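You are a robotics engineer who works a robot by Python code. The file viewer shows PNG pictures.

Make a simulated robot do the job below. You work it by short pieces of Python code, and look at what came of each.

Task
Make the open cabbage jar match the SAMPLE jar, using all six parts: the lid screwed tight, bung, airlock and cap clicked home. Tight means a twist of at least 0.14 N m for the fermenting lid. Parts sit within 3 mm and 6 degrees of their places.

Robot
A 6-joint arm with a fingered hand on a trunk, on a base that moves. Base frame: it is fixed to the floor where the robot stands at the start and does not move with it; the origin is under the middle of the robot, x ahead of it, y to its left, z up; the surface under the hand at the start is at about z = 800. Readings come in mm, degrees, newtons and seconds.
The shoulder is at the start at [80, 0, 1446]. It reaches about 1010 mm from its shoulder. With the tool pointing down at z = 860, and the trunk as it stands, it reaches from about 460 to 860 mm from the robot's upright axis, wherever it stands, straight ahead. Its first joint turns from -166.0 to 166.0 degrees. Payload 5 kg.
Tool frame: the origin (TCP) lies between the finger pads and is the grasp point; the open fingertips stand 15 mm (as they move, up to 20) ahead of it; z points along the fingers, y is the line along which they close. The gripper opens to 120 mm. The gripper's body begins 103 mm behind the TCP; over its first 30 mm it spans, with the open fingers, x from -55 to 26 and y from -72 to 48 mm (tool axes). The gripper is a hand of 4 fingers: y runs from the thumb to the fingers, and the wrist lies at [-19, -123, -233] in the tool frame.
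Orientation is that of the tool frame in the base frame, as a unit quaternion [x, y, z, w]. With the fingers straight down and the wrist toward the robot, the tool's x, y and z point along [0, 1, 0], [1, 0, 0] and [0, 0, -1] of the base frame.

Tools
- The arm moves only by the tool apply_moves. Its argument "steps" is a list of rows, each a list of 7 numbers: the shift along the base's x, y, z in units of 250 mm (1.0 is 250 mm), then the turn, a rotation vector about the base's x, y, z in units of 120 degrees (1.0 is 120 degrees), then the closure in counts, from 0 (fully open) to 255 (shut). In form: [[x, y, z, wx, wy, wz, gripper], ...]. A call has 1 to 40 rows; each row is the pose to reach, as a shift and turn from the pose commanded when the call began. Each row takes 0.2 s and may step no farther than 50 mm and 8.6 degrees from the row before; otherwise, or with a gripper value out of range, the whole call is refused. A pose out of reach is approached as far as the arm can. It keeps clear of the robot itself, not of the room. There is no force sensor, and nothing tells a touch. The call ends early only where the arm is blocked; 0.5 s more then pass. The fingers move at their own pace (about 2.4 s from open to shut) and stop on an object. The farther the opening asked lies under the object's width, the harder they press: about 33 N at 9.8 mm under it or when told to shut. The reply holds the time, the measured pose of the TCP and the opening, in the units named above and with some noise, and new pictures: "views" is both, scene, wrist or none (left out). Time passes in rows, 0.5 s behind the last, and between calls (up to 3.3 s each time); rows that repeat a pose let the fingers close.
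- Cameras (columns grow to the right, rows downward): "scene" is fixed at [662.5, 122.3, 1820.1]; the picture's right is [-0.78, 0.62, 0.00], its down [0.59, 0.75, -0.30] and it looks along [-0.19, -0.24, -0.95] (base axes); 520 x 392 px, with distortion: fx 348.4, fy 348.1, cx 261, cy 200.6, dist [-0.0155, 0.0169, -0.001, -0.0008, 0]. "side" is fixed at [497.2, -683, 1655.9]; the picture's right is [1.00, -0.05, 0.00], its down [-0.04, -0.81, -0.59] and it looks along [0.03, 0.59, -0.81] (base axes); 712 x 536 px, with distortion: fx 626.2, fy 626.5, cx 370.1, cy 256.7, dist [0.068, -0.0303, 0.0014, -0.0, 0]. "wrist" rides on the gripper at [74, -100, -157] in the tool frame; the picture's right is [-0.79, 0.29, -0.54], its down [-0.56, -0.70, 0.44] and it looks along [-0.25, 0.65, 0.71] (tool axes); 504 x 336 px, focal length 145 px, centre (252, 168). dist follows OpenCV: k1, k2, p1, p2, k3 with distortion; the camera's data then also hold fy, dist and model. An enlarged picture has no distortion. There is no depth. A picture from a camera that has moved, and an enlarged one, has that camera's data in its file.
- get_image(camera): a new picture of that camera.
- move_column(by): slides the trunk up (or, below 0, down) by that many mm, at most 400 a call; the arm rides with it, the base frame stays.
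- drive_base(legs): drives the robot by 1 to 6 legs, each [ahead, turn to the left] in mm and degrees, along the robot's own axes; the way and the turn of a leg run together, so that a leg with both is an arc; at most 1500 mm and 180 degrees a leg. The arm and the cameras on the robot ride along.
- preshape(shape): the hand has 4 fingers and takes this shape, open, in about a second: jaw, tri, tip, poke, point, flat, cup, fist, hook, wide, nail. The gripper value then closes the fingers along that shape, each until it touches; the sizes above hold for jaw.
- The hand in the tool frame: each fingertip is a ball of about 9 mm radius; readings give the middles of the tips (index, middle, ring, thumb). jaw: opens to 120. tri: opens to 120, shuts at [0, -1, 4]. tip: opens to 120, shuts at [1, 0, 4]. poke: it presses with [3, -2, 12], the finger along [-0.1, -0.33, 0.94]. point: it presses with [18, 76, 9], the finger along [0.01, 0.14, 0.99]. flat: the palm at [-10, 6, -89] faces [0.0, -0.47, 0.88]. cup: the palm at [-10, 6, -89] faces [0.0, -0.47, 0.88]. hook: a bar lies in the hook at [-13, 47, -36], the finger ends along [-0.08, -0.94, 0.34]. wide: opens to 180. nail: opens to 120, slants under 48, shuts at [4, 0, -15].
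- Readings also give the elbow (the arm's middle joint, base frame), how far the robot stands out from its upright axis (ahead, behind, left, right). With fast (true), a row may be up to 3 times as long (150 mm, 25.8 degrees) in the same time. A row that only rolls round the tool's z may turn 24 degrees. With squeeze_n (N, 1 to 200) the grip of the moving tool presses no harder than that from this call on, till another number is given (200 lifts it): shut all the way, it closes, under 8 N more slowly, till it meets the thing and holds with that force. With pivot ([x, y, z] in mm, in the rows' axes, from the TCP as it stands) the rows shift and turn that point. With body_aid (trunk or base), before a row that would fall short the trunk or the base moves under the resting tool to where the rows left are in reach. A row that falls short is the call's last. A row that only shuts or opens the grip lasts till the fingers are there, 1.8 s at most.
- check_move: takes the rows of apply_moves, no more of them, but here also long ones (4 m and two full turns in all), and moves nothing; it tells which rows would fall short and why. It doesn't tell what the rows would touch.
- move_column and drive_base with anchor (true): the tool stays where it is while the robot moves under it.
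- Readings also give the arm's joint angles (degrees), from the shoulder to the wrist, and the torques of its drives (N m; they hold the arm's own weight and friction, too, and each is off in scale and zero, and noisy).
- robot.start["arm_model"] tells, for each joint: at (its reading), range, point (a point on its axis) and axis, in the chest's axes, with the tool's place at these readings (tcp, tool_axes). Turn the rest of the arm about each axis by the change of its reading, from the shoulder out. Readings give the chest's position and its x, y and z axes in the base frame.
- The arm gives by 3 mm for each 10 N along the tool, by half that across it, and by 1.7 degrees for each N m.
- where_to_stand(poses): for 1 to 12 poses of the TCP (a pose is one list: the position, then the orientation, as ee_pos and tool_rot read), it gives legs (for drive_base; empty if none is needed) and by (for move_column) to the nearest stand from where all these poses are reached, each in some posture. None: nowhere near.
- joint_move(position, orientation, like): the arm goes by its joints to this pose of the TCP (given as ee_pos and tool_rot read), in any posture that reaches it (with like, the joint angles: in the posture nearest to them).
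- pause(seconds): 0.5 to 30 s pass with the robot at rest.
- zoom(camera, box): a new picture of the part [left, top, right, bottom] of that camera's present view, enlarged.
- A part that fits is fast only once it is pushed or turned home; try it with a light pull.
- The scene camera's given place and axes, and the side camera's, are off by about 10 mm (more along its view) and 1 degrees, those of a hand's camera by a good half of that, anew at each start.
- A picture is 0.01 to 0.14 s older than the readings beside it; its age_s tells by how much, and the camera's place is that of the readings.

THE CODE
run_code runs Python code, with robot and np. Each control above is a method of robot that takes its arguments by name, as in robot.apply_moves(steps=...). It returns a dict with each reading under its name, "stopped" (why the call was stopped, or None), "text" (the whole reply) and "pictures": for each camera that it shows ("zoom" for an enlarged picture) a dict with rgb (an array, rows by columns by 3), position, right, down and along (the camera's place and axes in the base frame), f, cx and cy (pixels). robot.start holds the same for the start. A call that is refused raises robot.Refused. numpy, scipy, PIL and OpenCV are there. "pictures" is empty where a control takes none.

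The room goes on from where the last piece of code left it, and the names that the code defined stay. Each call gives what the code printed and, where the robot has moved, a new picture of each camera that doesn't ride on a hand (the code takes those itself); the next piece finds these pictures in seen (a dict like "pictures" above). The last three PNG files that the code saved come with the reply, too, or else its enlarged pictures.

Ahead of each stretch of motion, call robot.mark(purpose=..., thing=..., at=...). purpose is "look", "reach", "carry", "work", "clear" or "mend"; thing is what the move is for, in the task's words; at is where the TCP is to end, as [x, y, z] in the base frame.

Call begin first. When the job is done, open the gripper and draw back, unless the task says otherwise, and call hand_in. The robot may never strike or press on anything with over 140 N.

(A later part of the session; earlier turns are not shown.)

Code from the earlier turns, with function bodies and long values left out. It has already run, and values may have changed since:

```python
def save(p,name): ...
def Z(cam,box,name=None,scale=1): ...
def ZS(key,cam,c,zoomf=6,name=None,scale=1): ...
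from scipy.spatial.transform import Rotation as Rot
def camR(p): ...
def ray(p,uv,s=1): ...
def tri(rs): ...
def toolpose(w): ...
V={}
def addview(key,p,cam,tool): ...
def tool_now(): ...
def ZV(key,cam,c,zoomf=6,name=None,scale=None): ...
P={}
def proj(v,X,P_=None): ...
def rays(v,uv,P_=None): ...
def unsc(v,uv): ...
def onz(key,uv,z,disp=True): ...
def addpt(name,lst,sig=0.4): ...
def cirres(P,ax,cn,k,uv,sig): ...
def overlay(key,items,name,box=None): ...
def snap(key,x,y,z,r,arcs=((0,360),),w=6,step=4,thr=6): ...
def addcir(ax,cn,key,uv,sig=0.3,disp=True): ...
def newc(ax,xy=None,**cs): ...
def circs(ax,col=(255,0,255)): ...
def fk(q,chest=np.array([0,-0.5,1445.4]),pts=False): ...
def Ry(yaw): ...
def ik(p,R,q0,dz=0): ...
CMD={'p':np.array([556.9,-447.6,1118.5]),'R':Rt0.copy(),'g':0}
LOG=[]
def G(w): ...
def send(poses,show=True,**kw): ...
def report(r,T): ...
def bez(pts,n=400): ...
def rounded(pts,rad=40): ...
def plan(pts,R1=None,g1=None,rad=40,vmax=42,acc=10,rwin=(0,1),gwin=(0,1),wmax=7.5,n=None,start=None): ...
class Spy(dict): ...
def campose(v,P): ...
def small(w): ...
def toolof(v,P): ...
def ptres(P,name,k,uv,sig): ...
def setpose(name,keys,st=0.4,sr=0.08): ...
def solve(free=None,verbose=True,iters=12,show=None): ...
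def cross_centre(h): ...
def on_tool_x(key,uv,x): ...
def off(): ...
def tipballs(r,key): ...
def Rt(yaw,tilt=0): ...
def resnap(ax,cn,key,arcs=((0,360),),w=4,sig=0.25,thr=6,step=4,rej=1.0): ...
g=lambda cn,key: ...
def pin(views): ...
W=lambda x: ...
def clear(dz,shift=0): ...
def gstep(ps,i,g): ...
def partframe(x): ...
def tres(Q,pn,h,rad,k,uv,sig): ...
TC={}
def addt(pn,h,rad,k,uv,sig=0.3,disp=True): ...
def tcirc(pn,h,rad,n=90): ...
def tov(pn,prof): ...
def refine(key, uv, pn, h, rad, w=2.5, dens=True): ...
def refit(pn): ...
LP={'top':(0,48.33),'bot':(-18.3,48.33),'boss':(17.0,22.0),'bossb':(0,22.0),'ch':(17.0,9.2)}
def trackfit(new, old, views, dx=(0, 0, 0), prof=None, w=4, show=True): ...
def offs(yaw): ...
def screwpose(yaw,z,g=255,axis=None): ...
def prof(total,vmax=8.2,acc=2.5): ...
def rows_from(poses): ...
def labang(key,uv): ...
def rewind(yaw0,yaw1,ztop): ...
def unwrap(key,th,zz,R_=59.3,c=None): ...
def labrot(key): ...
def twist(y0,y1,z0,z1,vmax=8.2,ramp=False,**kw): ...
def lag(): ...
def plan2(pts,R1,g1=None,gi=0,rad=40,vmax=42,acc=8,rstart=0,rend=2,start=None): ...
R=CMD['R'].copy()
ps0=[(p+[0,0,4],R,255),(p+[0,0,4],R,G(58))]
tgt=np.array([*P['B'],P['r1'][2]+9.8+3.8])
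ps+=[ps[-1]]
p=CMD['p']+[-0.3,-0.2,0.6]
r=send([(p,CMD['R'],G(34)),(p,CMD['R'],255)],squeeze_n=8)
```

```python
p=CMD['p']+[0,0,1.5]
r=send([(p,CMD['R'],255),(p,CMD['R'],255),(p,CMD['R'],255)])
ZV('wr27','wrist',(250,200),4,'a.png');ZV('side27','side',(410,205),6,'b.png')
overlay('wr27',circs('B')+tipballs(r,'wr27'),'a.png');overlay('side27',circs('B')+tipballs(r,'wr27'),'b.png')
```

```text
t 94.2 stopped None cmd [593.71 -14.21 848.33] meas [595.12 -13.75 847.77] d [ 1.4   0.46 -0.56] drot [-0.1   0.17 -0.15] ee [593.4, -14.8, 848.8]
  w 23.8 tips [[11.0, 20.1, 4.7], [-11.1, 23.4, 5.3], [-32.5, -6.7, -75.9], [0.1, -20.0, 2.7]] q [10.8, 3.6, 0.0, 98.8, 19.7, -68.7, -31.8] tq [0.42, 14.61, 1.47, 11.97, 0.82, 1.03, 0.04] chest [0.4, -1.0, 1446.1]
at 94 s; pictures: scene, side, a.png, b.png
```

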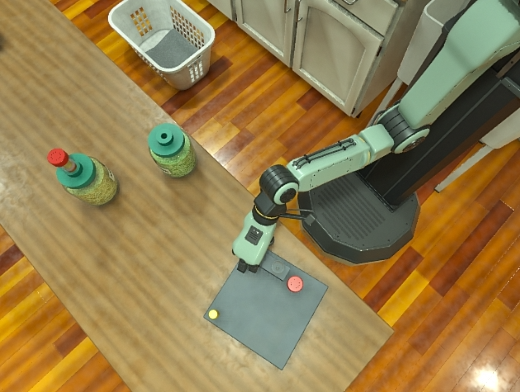

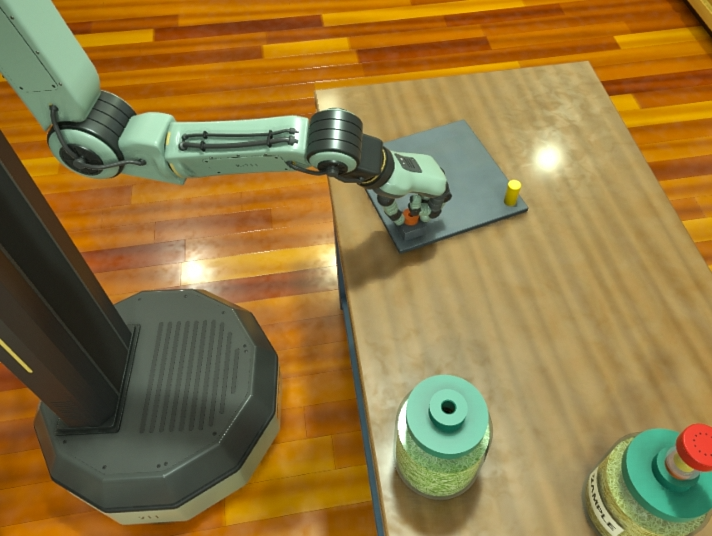

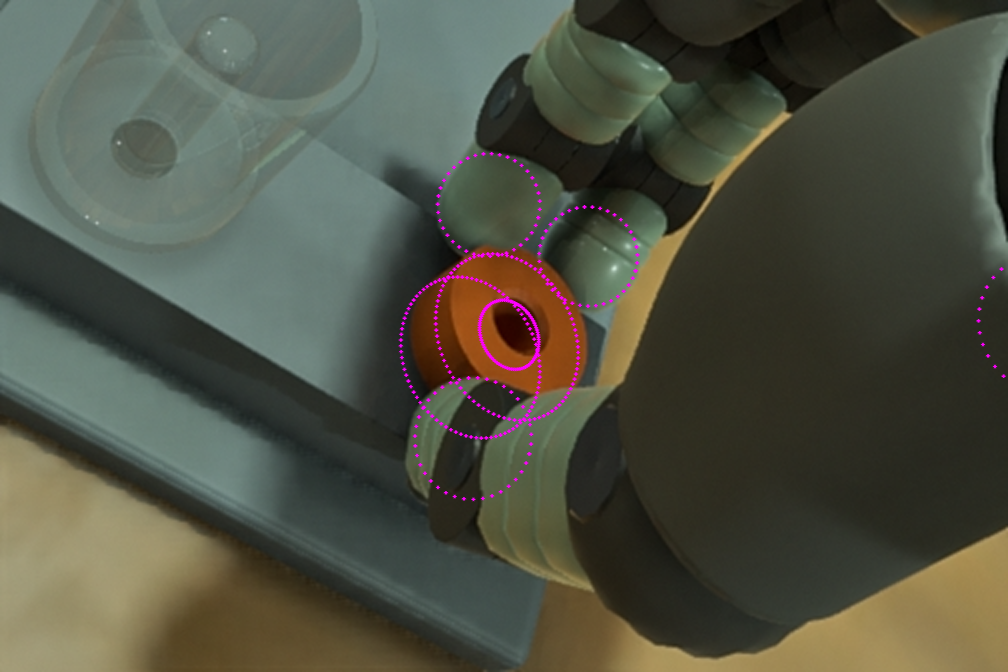

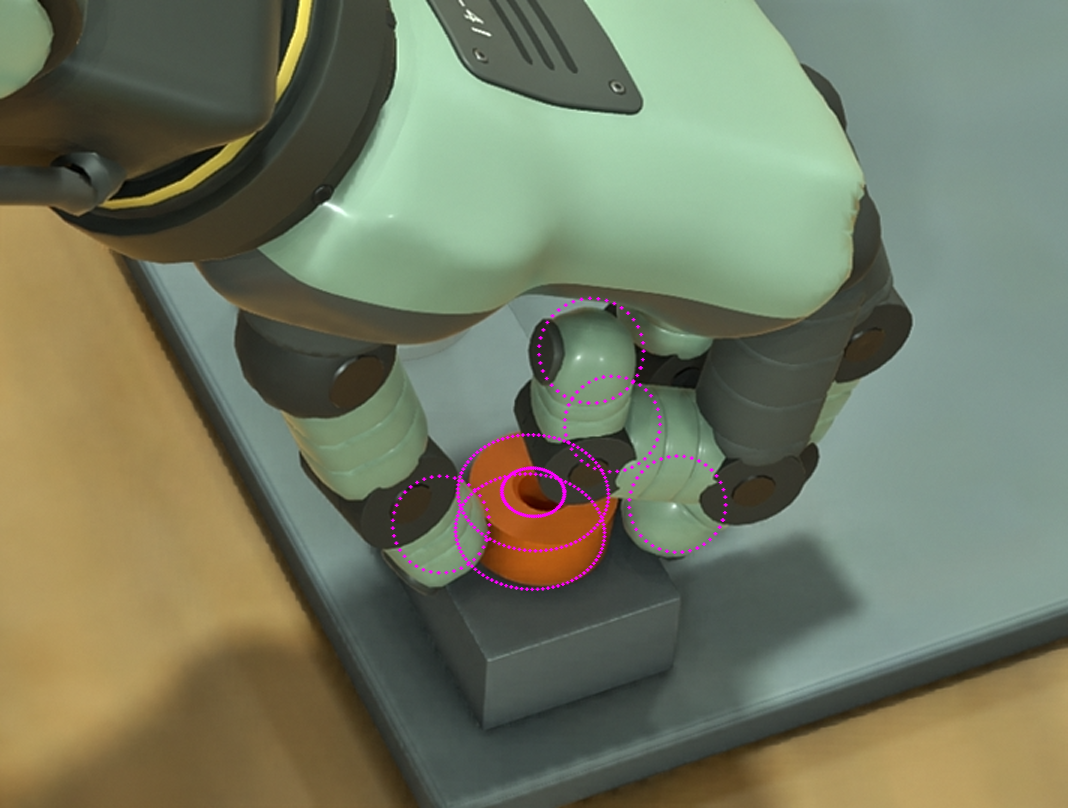

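```python
BP={'top':(0,14.08),'bot':(-11.8,14.08),'ch':(0,5.85)}
setpose('pose27',['wr27','side27'],st=1.0,sr=0.12)
addpt('r3',[('side27',(680,598))],0.4);addpt('r4',[('side27',(485,661))],0.4)
addpt('T_sC',[('side27',(618,87))],0.3);addpt('T_sD',[('side27',(480,55))],0.3)
addcir('A','A.hole','wr27',[(112,147),(177,150),(143,118),(146,177)],0.4)
addcir('A','A.bot','wr27',[(29,135),(50,195),(100,235),(160,246),(45,82)],0.4)
P['Bg27']=np.array([596,-13.5,847,0,0.])
addt('Bg27',*BP['top'],'wr27',[(450,300),(462,262),(500,245),(545,265),(580,315),(585,350),(465,350)])
addt('Bg27',*BP['bot'],'wr27',[(410,335),(420,295),(420,375)])
addt('Bg27',*BP['ch'],'wr27',[(494,320),(548,330),(518,292),(525,360)])
addt('Bg27',*BP['top'],'side27',[(470,480),(485,448),(520,433),(500,533),(545,545),(590,532)])
addt('Bg27',*BP['bot'],'side27',[(540,586),(580,576),(605,550),(500,577)])
addt('Bg27',*BP['ch'],'side27',[(513,488),(522,505)])
fr={'Bg27','pose27'}
solve(free=fr,verbose=False);refit('Bg27');solve(free=fr)
overlay('wr27',tov('Bg27',BP.values()),'a.png');overlay('side27',tov('Bg27',BP.values()),'b.png')
print(toolof(V['wr27'],P))
```

```text
cost 14.0 its 4 worst [(3.4, ('ex', 49)), (2.4, ('ex', 48)), (1.5, ('cir', 'A.hole', 'wr27')), (1.5, ('cir', 'A.bot', 'wr27')), (1.3, ('pri', 'pose27')), (1.3, ('ex', 46))]
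cost 6.8 its 3 worst [(2.0, ('ex', 46)), (1.5, ('cir', 'A.hole', 'wr27')), (1.4, ('cir', 'A.bot', 'wr27')), (1.3, ('pri', 'pose27')), (1.2, ('ex', 49)), (1.2, ('ex', 51))]
pose27 [-0.43 -0.36 -0.55 -0.06 -0.    0.1 ] +- [0.25 0.23 0.46 0.1  0.09 0.11]
Bg27 [595.89 -13.99 846.57  -1.71   5.89] +- [0.12 0.25 0.32 0.81 0.79]
(array([[-0.33,  0.94,  0.03],
       [ 0.94,  0.33,  0.01],
       [-0.  ,  0.03, -1.  ]]), array([594.68, -14.11, 847.22]))
at 94 s; pictures: a.png, b.png
```

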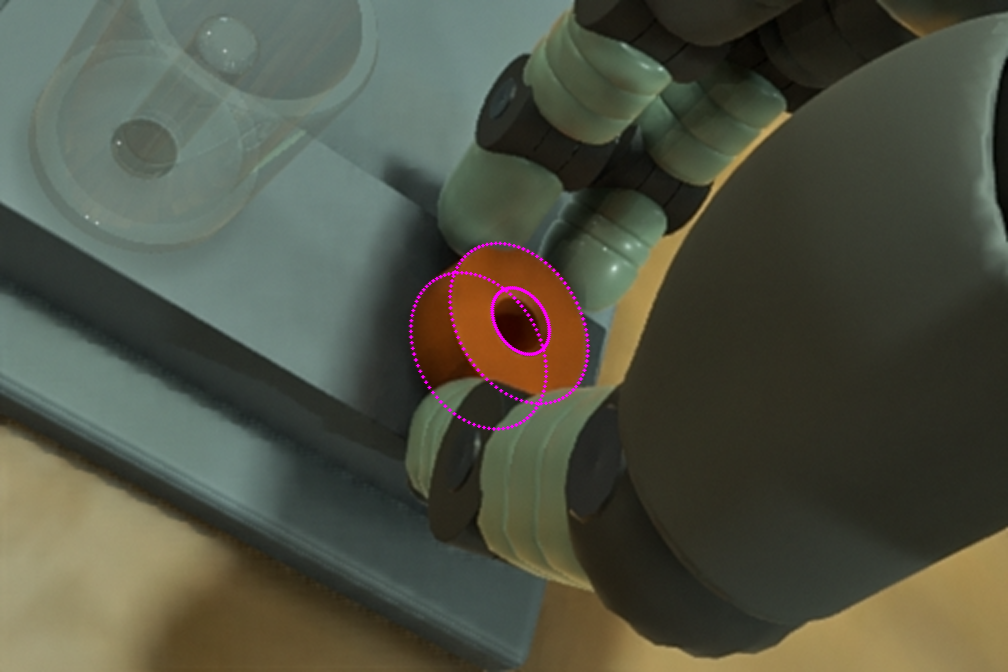

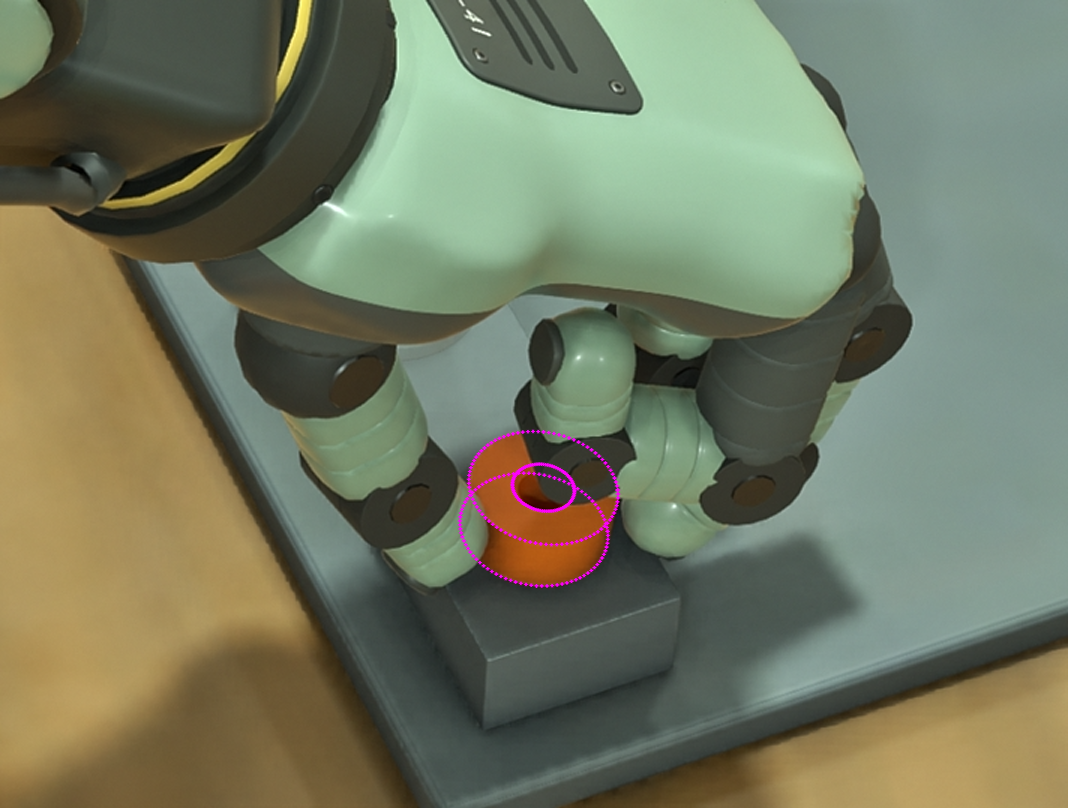

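```python
p=CMD['p']+[0,0,4]
robot.mark(purpose='carry',thing='bung',at=[600,-404,985])
r=send([(CMD['p']+[0,0,1.5],CMD['R'],255),(CMD['p']+[0,0,3],CMD['R'],255),(p,CMD['R'],255),(p,CMD['R'],255)])
ZV('wr28','wrist',(250,200),4,'a.png');ZV('side28','side',(410,205),6,'b.png')
```

```text
t 95.1 stopped None cmd [593.71 -14.21 852.33] meas [593.26 -14.41 852.27] d [-0.45 -0.21 -0.06] drot [-0.16  0.15 -0.19] ee [593.8, -14.4, 852.2]
  w 23.2 tips [[10.8, 19.0, 5.4], [-11.8, 19.7, 4.3], [-32.5, -4.7, -77.9], [0.1, -20.0, 2.7]] q [10.7, 3.6, 0.0, 99.5, 19.6, -69.3, -31.5] tq [0.17, 14.47, 2.2, 11.76, 0.77, 0.92, 0.07] chest [0.2, -1.0, 1446.1]
at 95 s; pictures: scene, side, a.png, b.png
```

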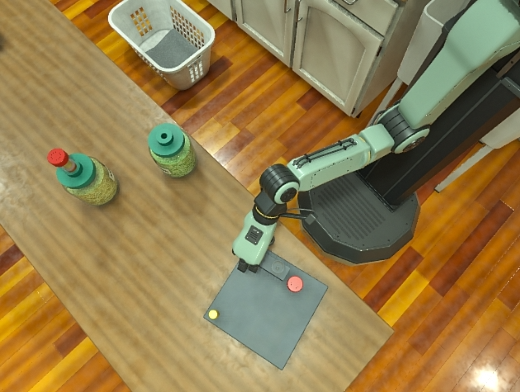

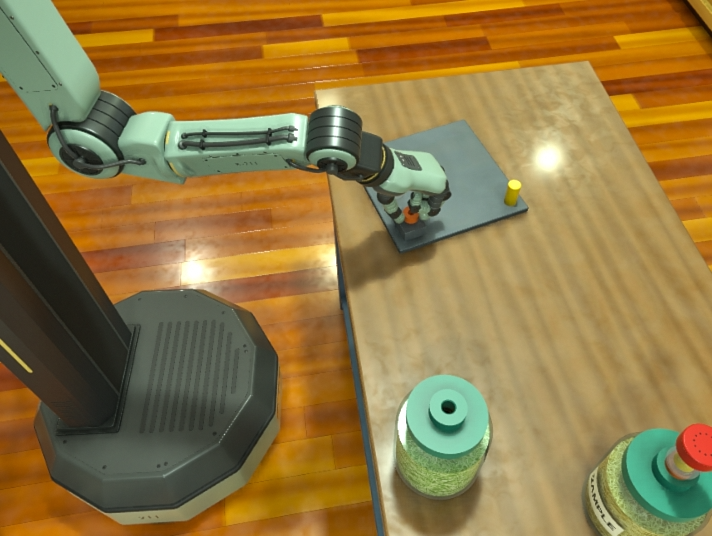

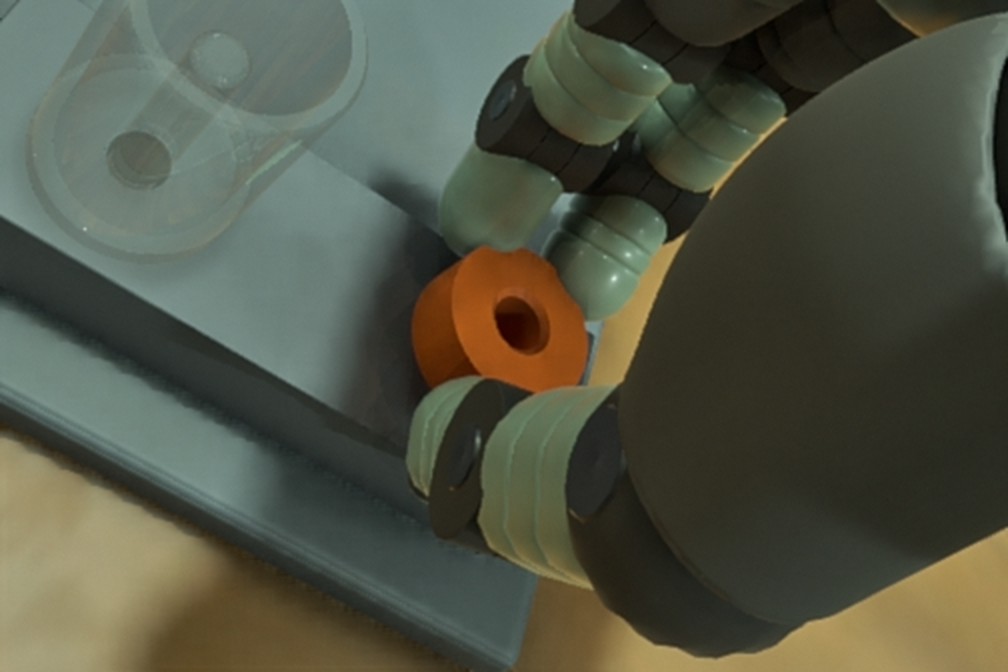

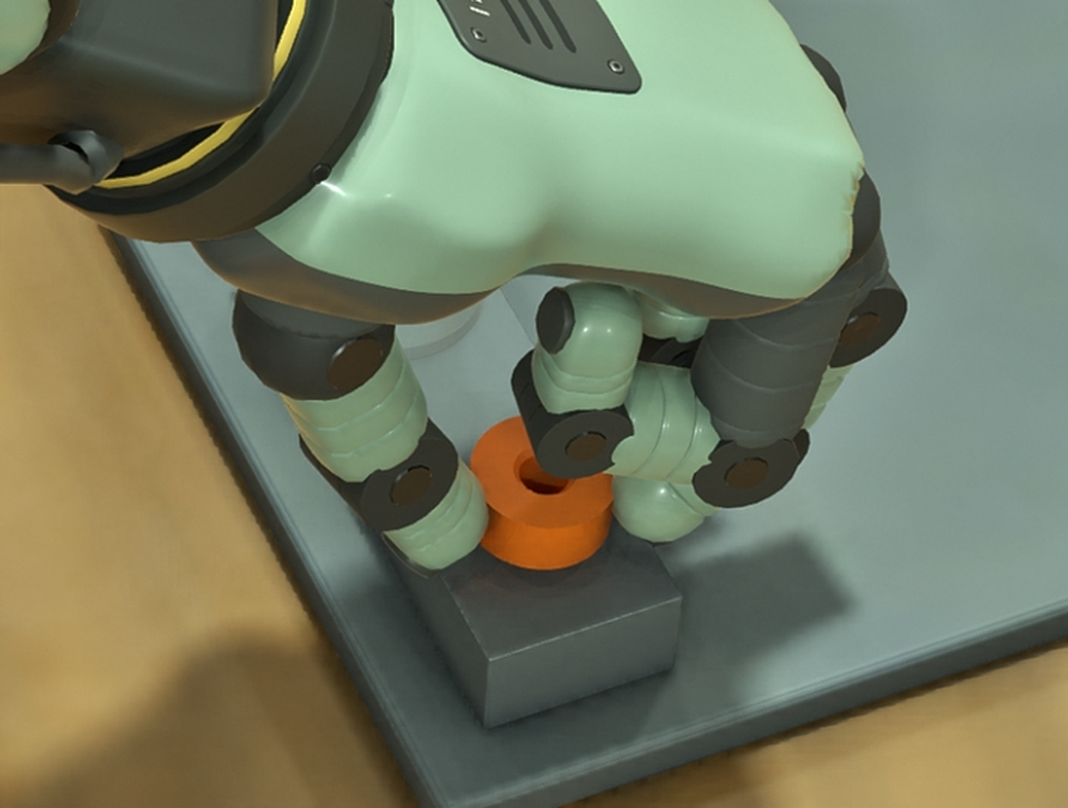

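```python
setpose('pose28',['wr28','side28'],st=1.0,sr=0.12)
addpt('T_sC',[('side28',(616,66))],0.3);addpt('T_sD',[('side28',(478,35))],0.3)
P['Bg28']=P['Bg27']+[0,0,4,0,0]
addt('Bg28',*BP['top'],'wr28',[(451,300),(465,260),(500,248),(545,262),(580,315),(586,350),(465,350)])
addt('Bg28',*BP['bot'],'wr28',[(411,335),(422,293),(420,372)])
addt('Bg28',*BP['ch'],'wr28',[(495,318),(549,330),(518,290),(527,358)])
addt('Bg28',*BP['top'],'side28',[(471,462),(485,430),(515,416),(500,516),(545,528),(590,516)])
addt('Bg28',*BP['bot'],'side28',[(540,570),(580,561),(605,535),(500,560)])
addt('Bg28',*BP['ch'],'side28',[(514,470),(524,488)])
fr={'Bg28','pose28'}
solve(free=fr,verbose=False);refit('Bg28');solve(free=fr)
def inhand(pn,key):
    R,t=toolof(V[key],P); Rp,c=partframe(P[pn]); return R.T@(c-t),R.T@Rp[:,2]
print(inhand('Bg27','wr27'),inhand('Bg28','wr28'))
# lid on the jar, seen free
P['LidF']=np.array([600.1,-403.9,948.8,0,0.])
for nm in ('top','boss','ch'):
    for key in ('side25j','sc25j'):
        uv=snap(key,600.1,-403.9,948.8+LP[nm][0],LP[nm][1],w=3 if nm!='ch' else 1.6,step=8); addt('LidF',*LP[nm],key,uv,disp=False)
solve(free={'LidF'});refit('LidF');solve(free={'LidF'})
overlay('wr28',tov('Bg28',BP.values()),'a.png');overlay('side25j',tov('LidF',LP.values()),'b.png');overlay('sc25j',tov('LidF',LP.values()),'c.png')
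```

```text
cost 10.8 its 4 worst [(3.3, ('ex', 55)), (2.1, ('ex', 52)), (1.7, ('pri', 'pose28')), (1.2, ('ex', 54)), (1.0, ('ex', 57)), (0.9, ('pt', 'T_sD', 'side28'))]
cost 4.6 its 3 worst [(1.9, ('ex', 52)), (1.3, ('pri', 'pose28')), (1.1, ('ex', 57)), (0.9, ('ex', 55)), (0.9, ('ex', 54)), (0.7, ('ex', 53))]
pose28 [ 1.18  0.15  0.07  0.04 -0.06 -0.  ] +- [0.26 0.68 0.74 0.1  0.09 0.12]
Bg28 [595.85 -14.27 851.68  -1.2    5.05] +- [0.15 0.66 0.81 0.81 0.84]
(array([-0.29,  1.16,  0.69]), array([-0.01,  0.14, -0.99])) (array([-0.47,  1.31,  0.7 ]), array([-0.01,  0.12, -0.99]))
cost 3.6 its 2 worst [(1.8, ('ex', 59)), (1.3, ('ex', 58)), (1.2, ('ex', 63)), (0.7, ('ex', 61)), (0.6, ('ex', 62)), (0.6, ('ex', 60))]
LidF [ 600.14 -403.93  948.77   -0.03   -0.02] +- [0.1  0.09 0.15 0.27 0.34]
cost 3.4 its 1 worst [(1.6, ('ex', 59)), (1.3, ('ex', 58)), (1.2, ('ex', 63)), (0.6, ('ex', 61)), (0.6, ('ex', 62)), (0.6, ('ex', 60))]
LidF [ 600.13 -403.93  948.77   -0.03   -0.02] +- [0.1  0.09 0.15 0.27 0.34]
at 95 s; pictures: a.png, b.png, c.png
```

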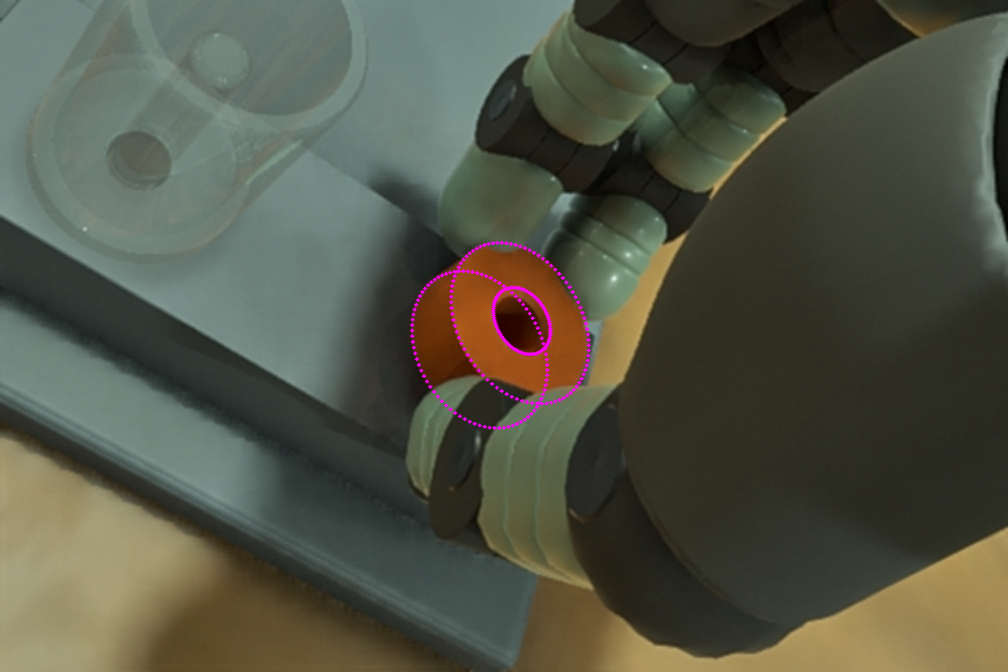

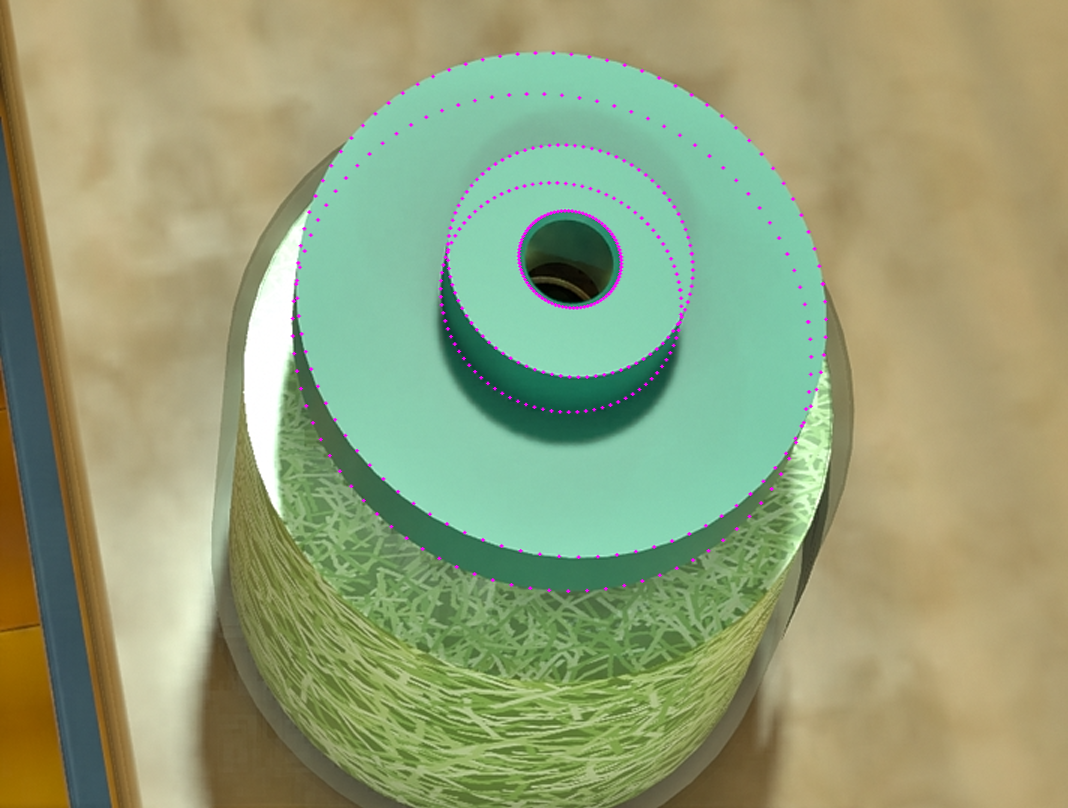

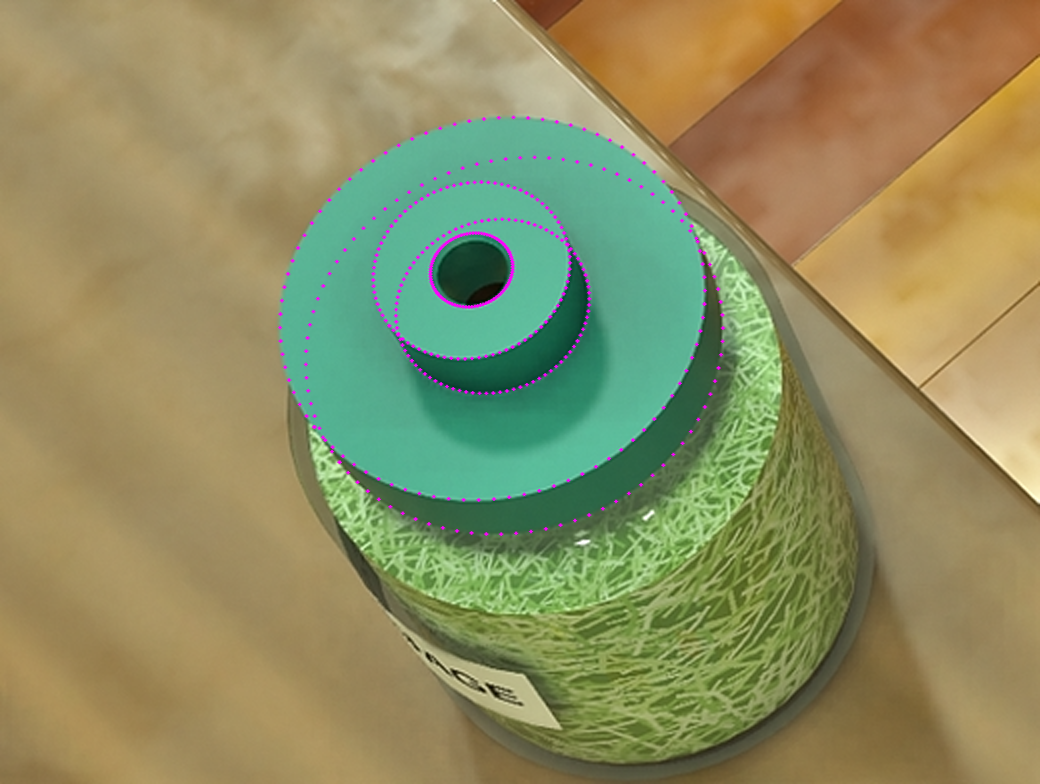

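```python
def upright(a,yaw):
    # tool orientation near Ry(yaw) that sets the held part's axis a (tool frame) straight up
    R=Ry(yaw); b=R@a/np.linalg.norm(a); v=np.cross(b,[0,0,1.]); n=np.linalg.norm(v)
    return Rot.from_rotvec(v/n*np.arcsin(n)).as_matrix()@R if n>1e-9 else R
cB,aB=inhand('Bg28','wr28')
R=upright(aB,-20); hov=np.array([600.13,-403.93,1003])-R@cB
up=partframe(P['Bg28'])[0][:,2]; p=CMD['p']
ps0=[(p+up*d,CMD['R'],255) for d in (2,6,12,20)]
ps=ps0+plan2([p+up*20+[0,0,190],[hov[0],hov[1],1045],hov],R,rad=[130,50],rstart=2,rend=2,start=ps0[-1]); ps+=[ps[-1]]
print(len(ps),robot.check_move(steps=rows_from(ps))['text'])
robot.mark(purpose='carry',thing='bung',at=list(hov))
r=send(ps)
ZV('wr29','wrist',(243,198),4.5,'a.png');ZV('side29','side',(449,402),6,'b.png');ZV('sc29','scene',(163,132),8,'c.png')
```

```text
24 every row is in reach
fingertips at the last pose, as now bent (base frame): [[621.0, -399.0, 1001.0], [614.0, -420.0, 1002.0], [574.0, -428.0, 1081.0], [581.0, -397.0, 998.0]]
t 100.0 stopped None cmd [ 598.99 -403.01 1003.53] meas [ 599.56 -401.77 1002.63] d [ 0.57  1.24 -0.89] drot [ 0.37 -0.    0.12] ee [599.9, -400.9, 1003.2]
  w 23.6 tips [[11.8, 18.2, 3.5], [-11.8, 19.7, 4.3], [-32.5, -4.7, -77.9], [0.1, -20.0, 2.7]] q [44.7, 24.7, 0.0, 93.7, 17.0, -77.6, -22.3] tq [-0.08, 22.39, 2.03, 11.77, 0.57, 1.27, -0.02] chest [0.3, -1.3, 1446.1]
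at 100 s; pictures: scene, side, a.png, b.png, c.png
```

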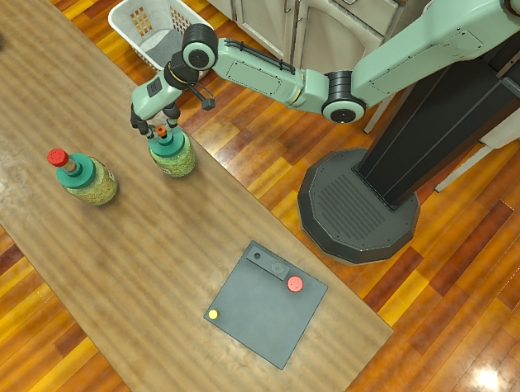

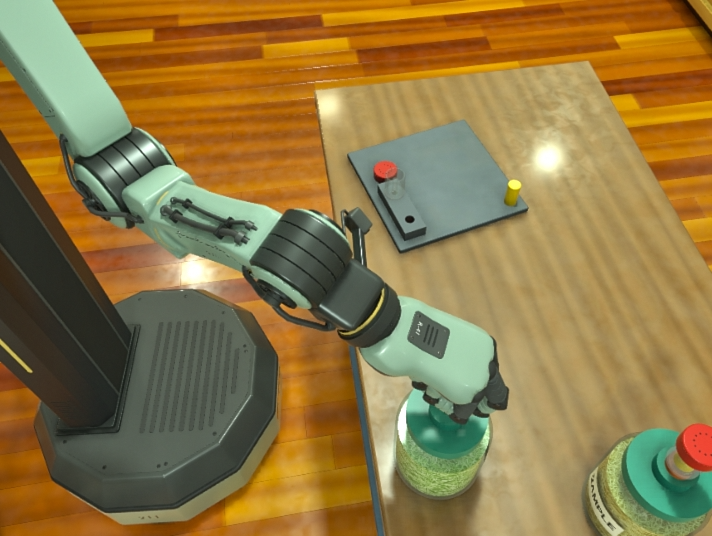

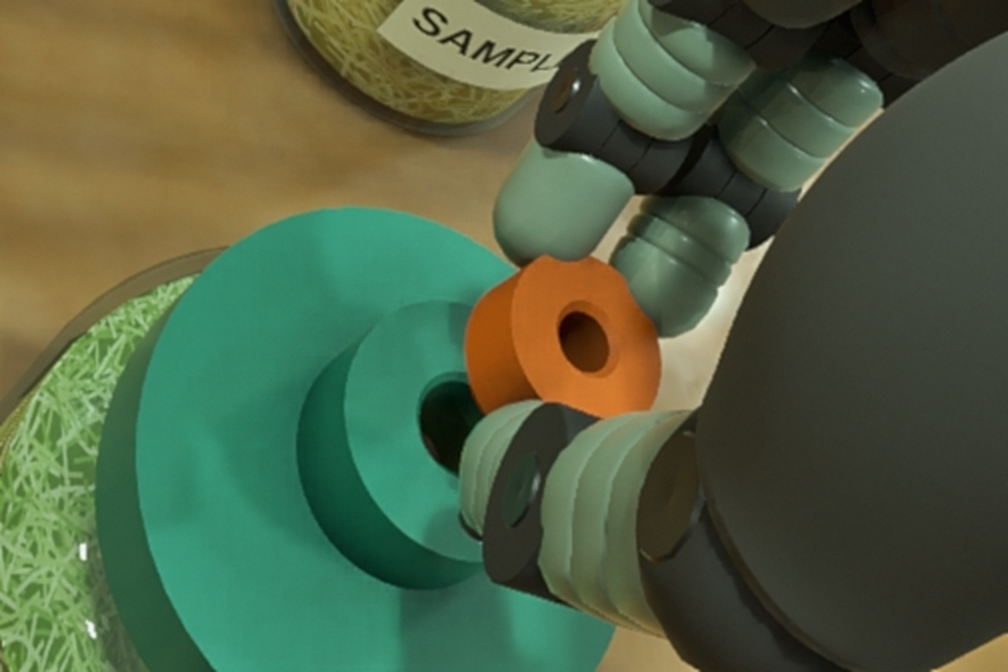

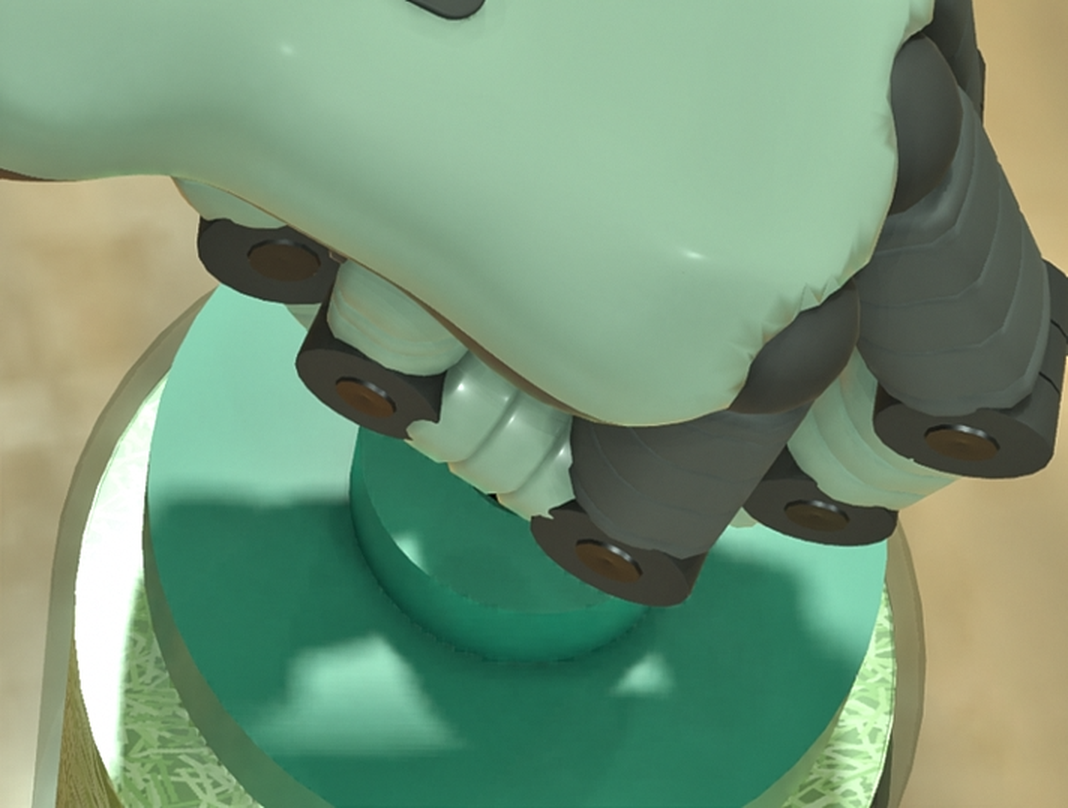

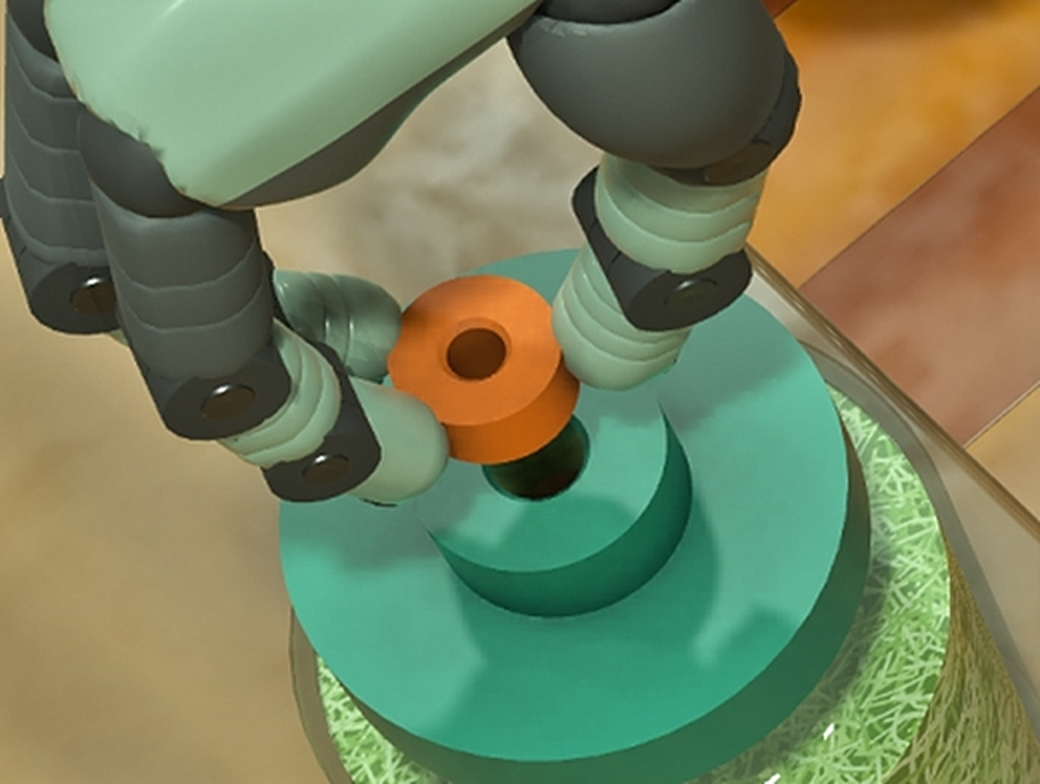

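```python
setpose('pose29',['wr29','side29','sc29'],st=1.0,sr=0.12)
addt('LidF',*LP['top'],'wr29',[(136,470),(160,330),(240,238),(350,207),(460,235),(160,600)])
addt('LidF',*LP['boss'],'wr29',[(344,420),(360,345),(430,301),(370,500),(450,558)])
addt('LidF',*LP['bossb'],'wr29',[(296,445),(330,530),(420,589)])
P['Bg29']=np.array([600.5,-402.7,1002,0,0.])
addt('Bg29',*BP['top'],'wr29',[(511,315),(522,275),(600,262),(661,365),(650,402),(530,380)])
addt('Bg29',*BP['bot'],'wr29',[(464,350),(475,305),(474,395)])
addt('Bg29',*BP['ch'],'wr29',[(557,335),(618,345),(584,303),(595,377)])
addt('Bg29',*BP['top'],'sc29',[(388,360),(430,289),(480,275),(530,290),(470,427),(530,403),(400,397)])
addt('Bg29',*BP['bot'],'sc29',[(490,464),(540,449),(575,410)])
addt('Bg29',*BP['ch'],'sc29',[(440,353),(511,347),(478,319)])
fr={'Bg29','pose29'}
solve(free=fr,verbose=False);refit('Bg29');refit('LidF');solve(free=fr)
print(inhand('Bg29','wr29'),toolof(V['wr29'],P)[1])
overlay('wr29',tov('Bg29',BP.values())+tov('LidF',LP.values()),'a.png');overlay('sc29',tov('Bg29',BP.values())+tov('LidF',LP.values()),'c.png')
ZV('side29r','side',(405,205),6,'b.png');overlay('side29r',circs('B')+circs('A')+circs('C'),'b.png')
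```

```text
cost 24.2 its 4 worst [(4.2, ('ex', 64)), (4.2, ('ex', 66)), (2.1, ('ex', 67)), (1.7, ('ex', 70)), (1.6, ('ex', 65)), (1.2, ('ex', 72))]
cost 4.6 its 3 worst [(1.7, ('ex', 69)), (1.3, ('ex', 70)), (1.3, ('ex', 68)), (0.9, ('ex', 64)), (0.7, ('ex', 67)), (0.7, ('ex', 66))]
pose29 [-0.22 -0.18 -0.33 -0.03 -0.01 -0.  ] +- [0.21 0.24 0.41 0.11 0.11 0.12]
Bg29 [ 600.28 -403.22 1001.61    2.03   -1.92] +- [0.14 0.26 0.37 0.72 1.22]
(array([-0.87,  1.22,  0.86]), array([-0.05,  0.1 , -0.99])) [ 599.35 -401.95 1002.31]
at 100 s; pictures: a.png, c.png, b.png
```

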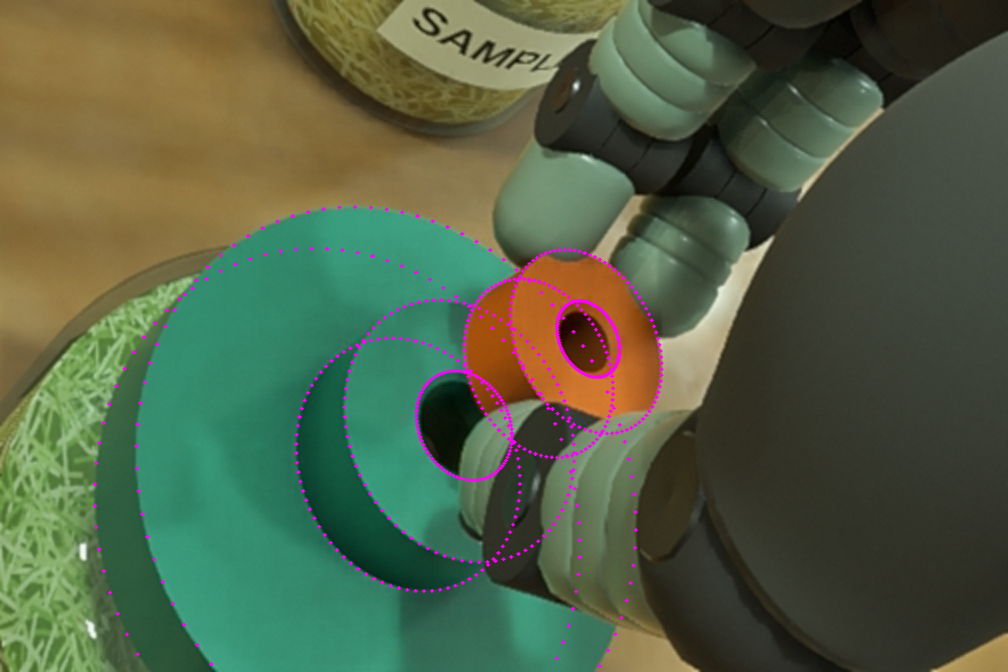

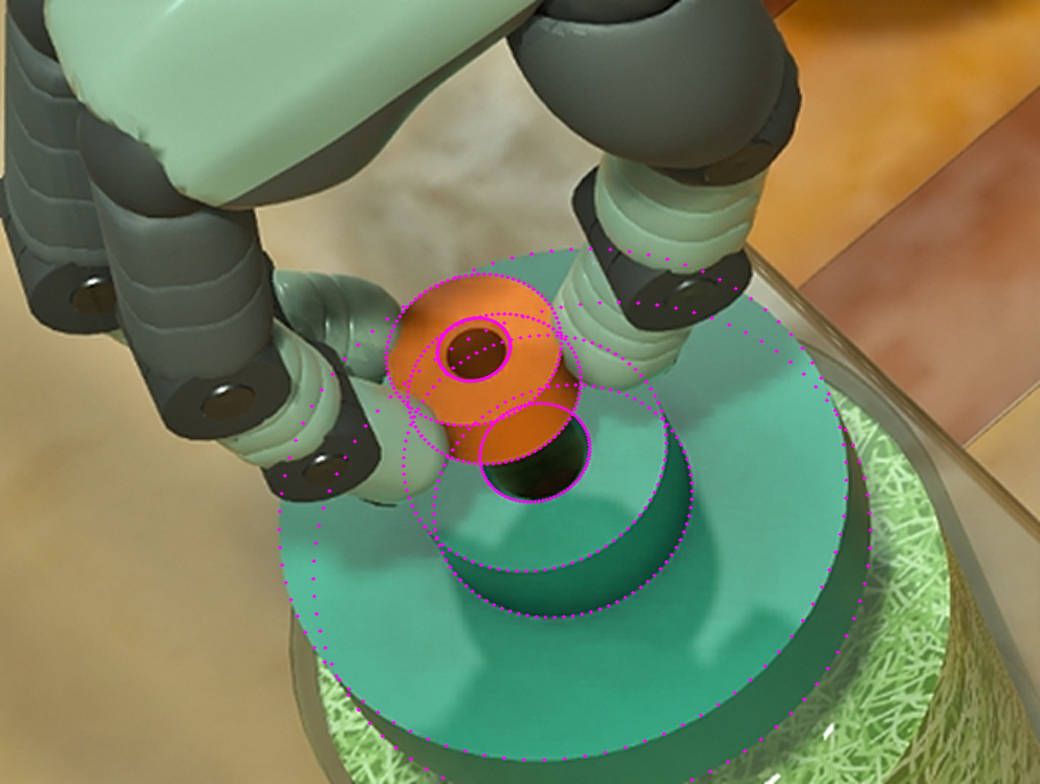

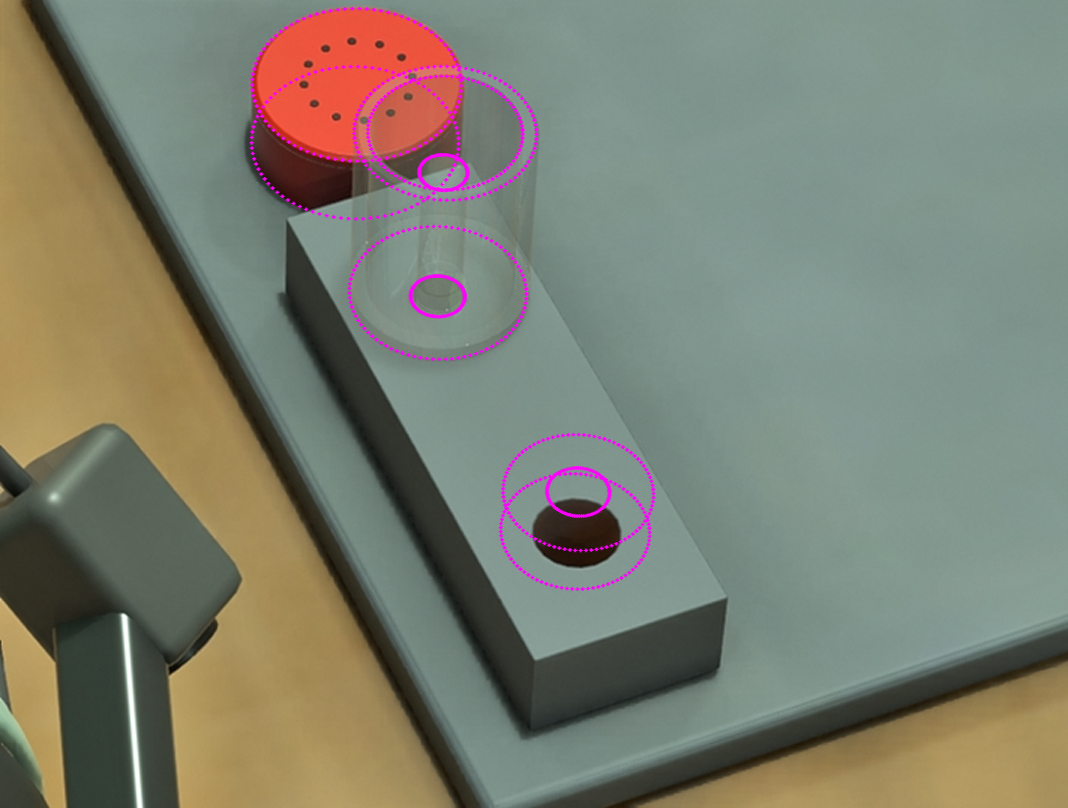

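```python
def align(pn,target,frac=1.0):
    # new command that puts the part's origin at target, its tilt taken out by frac
    x=P[pn]; dR=Rot.from_rotvec(np.radians([-x[3]*frac,-x[4]*frac,0])).as_matrix()
    t=LOG[-1][2][1]
    return CMD['p']+(np.array(target)-x[:3])+(dR-np.eye(3))@(t-x[:3]),dR@CMD['R']
p,R=align('Bg29',[600.13,-403.93,983],0.75)
robot.mark(purpose='carry',thing='bung',at=list(p))
ps=plan([[p[0],p[1],CMD['p'][2]-5],p],R,rad=3,acc=2,vmax=4.5,rwin=(0,0.5)); ps+=[ps[-1]]
r=send(ps)
def look_jar(tag,zc,wc=(243,198),wz=4.5):
    X=np.array([600.1,-403.9,zc]); out=[]
    for cam,nm,zf in (('scene','sc',8),('side','side',6)):
        v=dict(robot.start['pictures'][cam]);v['cam']=cam;v['R']=camR(v);v['o']=np.array(v['position'],float)
        ZV(nm+tag,cam,proj(v,X)[0],zf)
    ZV('wr'+tag,'wrist',wc,wz); setpose('pose'+tag,['wr'+tag],st=1.0,sr=0.12)
def trackpose(tag,oldwr):
    for rep in range(3):
        for key in [k for k in TC if k[0]=='LidF' and k[3]==oldwr]:
            C=proj(V[oldwr],tcirc('LidF',key[1],key[2],361)); idx=sorted(set(int(np.argmin(np.linalg.norm(C-q,axis=1))) for q in TC[key][0]))
            Cn=proj(V['wr'+tag],tcirc('LidF',key[1],key[2],361))[idx[1::3]]; Cn=Cn[(Cn[:,0]>15)&(Cn[:,0]<490)&(Cn[:,1]>15)&(Cn[:,1]<320)]
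            uv=refine('wr'+tag,Cn,'LidF',key[1],key[2],w=[7,4,2.5][rep]) if len(Cn) else []
            if len(uv)>=3: addt('LidF',key[1],key[2],'wr'+tag,uv,0.3,disp=False)
        solve(free={'pose'+tag},verbose=rep==2)
look_jar('30',985); trackpose('30','wr29')
trackfit('Bg30','Bg29',[('wr30','wr29'),('sc30','sc29')],dx=(-0.1,-0.7,-18.6),w=3)
overlay('wr30',tov('Bg30',BP.values())+tov('LidF',LP.values()),'a.png');overlay('sc30',tov('Bg30',BP.values())+tov('LidF',LP.values()),'c.png')
```

```text
t 101.7 stopped None cmd [ 598.87 -403.7   984.9 ] meas [ 599.88 -403.81  985.55] d [ 1.01 -0.12  0.66] drot [ 0.03 -0.04  0.13] ee [599.4, -403.3, 986.9]
  w 23.6 tips [[11.8, 18.2, 3.5], [-11.8, 19.7, 4.3], [-32.5, -4.7, -77.9], [0.1, -20.0, 2.7]] q [43.9, 24.0, 0.0, 92.2, 15.0, -75.3, -23.3] tq [0.88, 21.01, 1.74, 11.08, 0.39, 1.11, -0.06] chest [0.0, -0.9, 1446.1]
cost 6.3 its 3 worst [(3.3, ('ex', 73)), (0.8, ('pri', 'pose30')), (0.8, ('ex', 75)), (0.5, ('ex', 74))]
cost 2.7 its 2 worst [(1.9, ('ex', 74)), (1.0, ('pri', 'pose30')), (0.7, ('ex', 75)), (0.7, ('ex', 73))]
cost 1.0 its 2 worst [(0.9, ('pri', 'pose30')), (0.7, ('ex', 75)), (0.7, ('ex', 73)), (0.3, ('ex', 74))]
pose30 [-0.59  0.66  0.1   0.01 -0.01  0.  ] +- [0.28 0.26 0.53 0.12 0.12 0.12]
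cost 111.6 its 9 worst [(10.3, ('ex', 81)), (8.0, ('ex', 78)), (6.5, ('ex', 76)), (2.3, ('ex', 79)), (1.6, ('ex', 80)), (1.5, ('ex', 77))]
cost 62.7 its 4 worst [(10.6, ('ex', 81)), (2.1, ('ex', 79)), (1.7, ('ex', 76)), (1.6, ('ex', 77)), (1.5, ('ex', 78)), (1.4, ('ex', 80))]
cost 1.7 its 3 worst [(1.0, ('ex', 78)), (0.9, ('ex', 77)), (0.9, ('ex', 76)), (0.7, ('ex', 79)), (0.5, ('ex', 81)), (0.3, ('ex', 80))]
Bg30 [ 600.   -404.29  985.39    0.54   -1.11] +- [0.15 0.22 0.3  0.7  1.34]
at 102 s; pictures: scene, side, a.png, c.png
```

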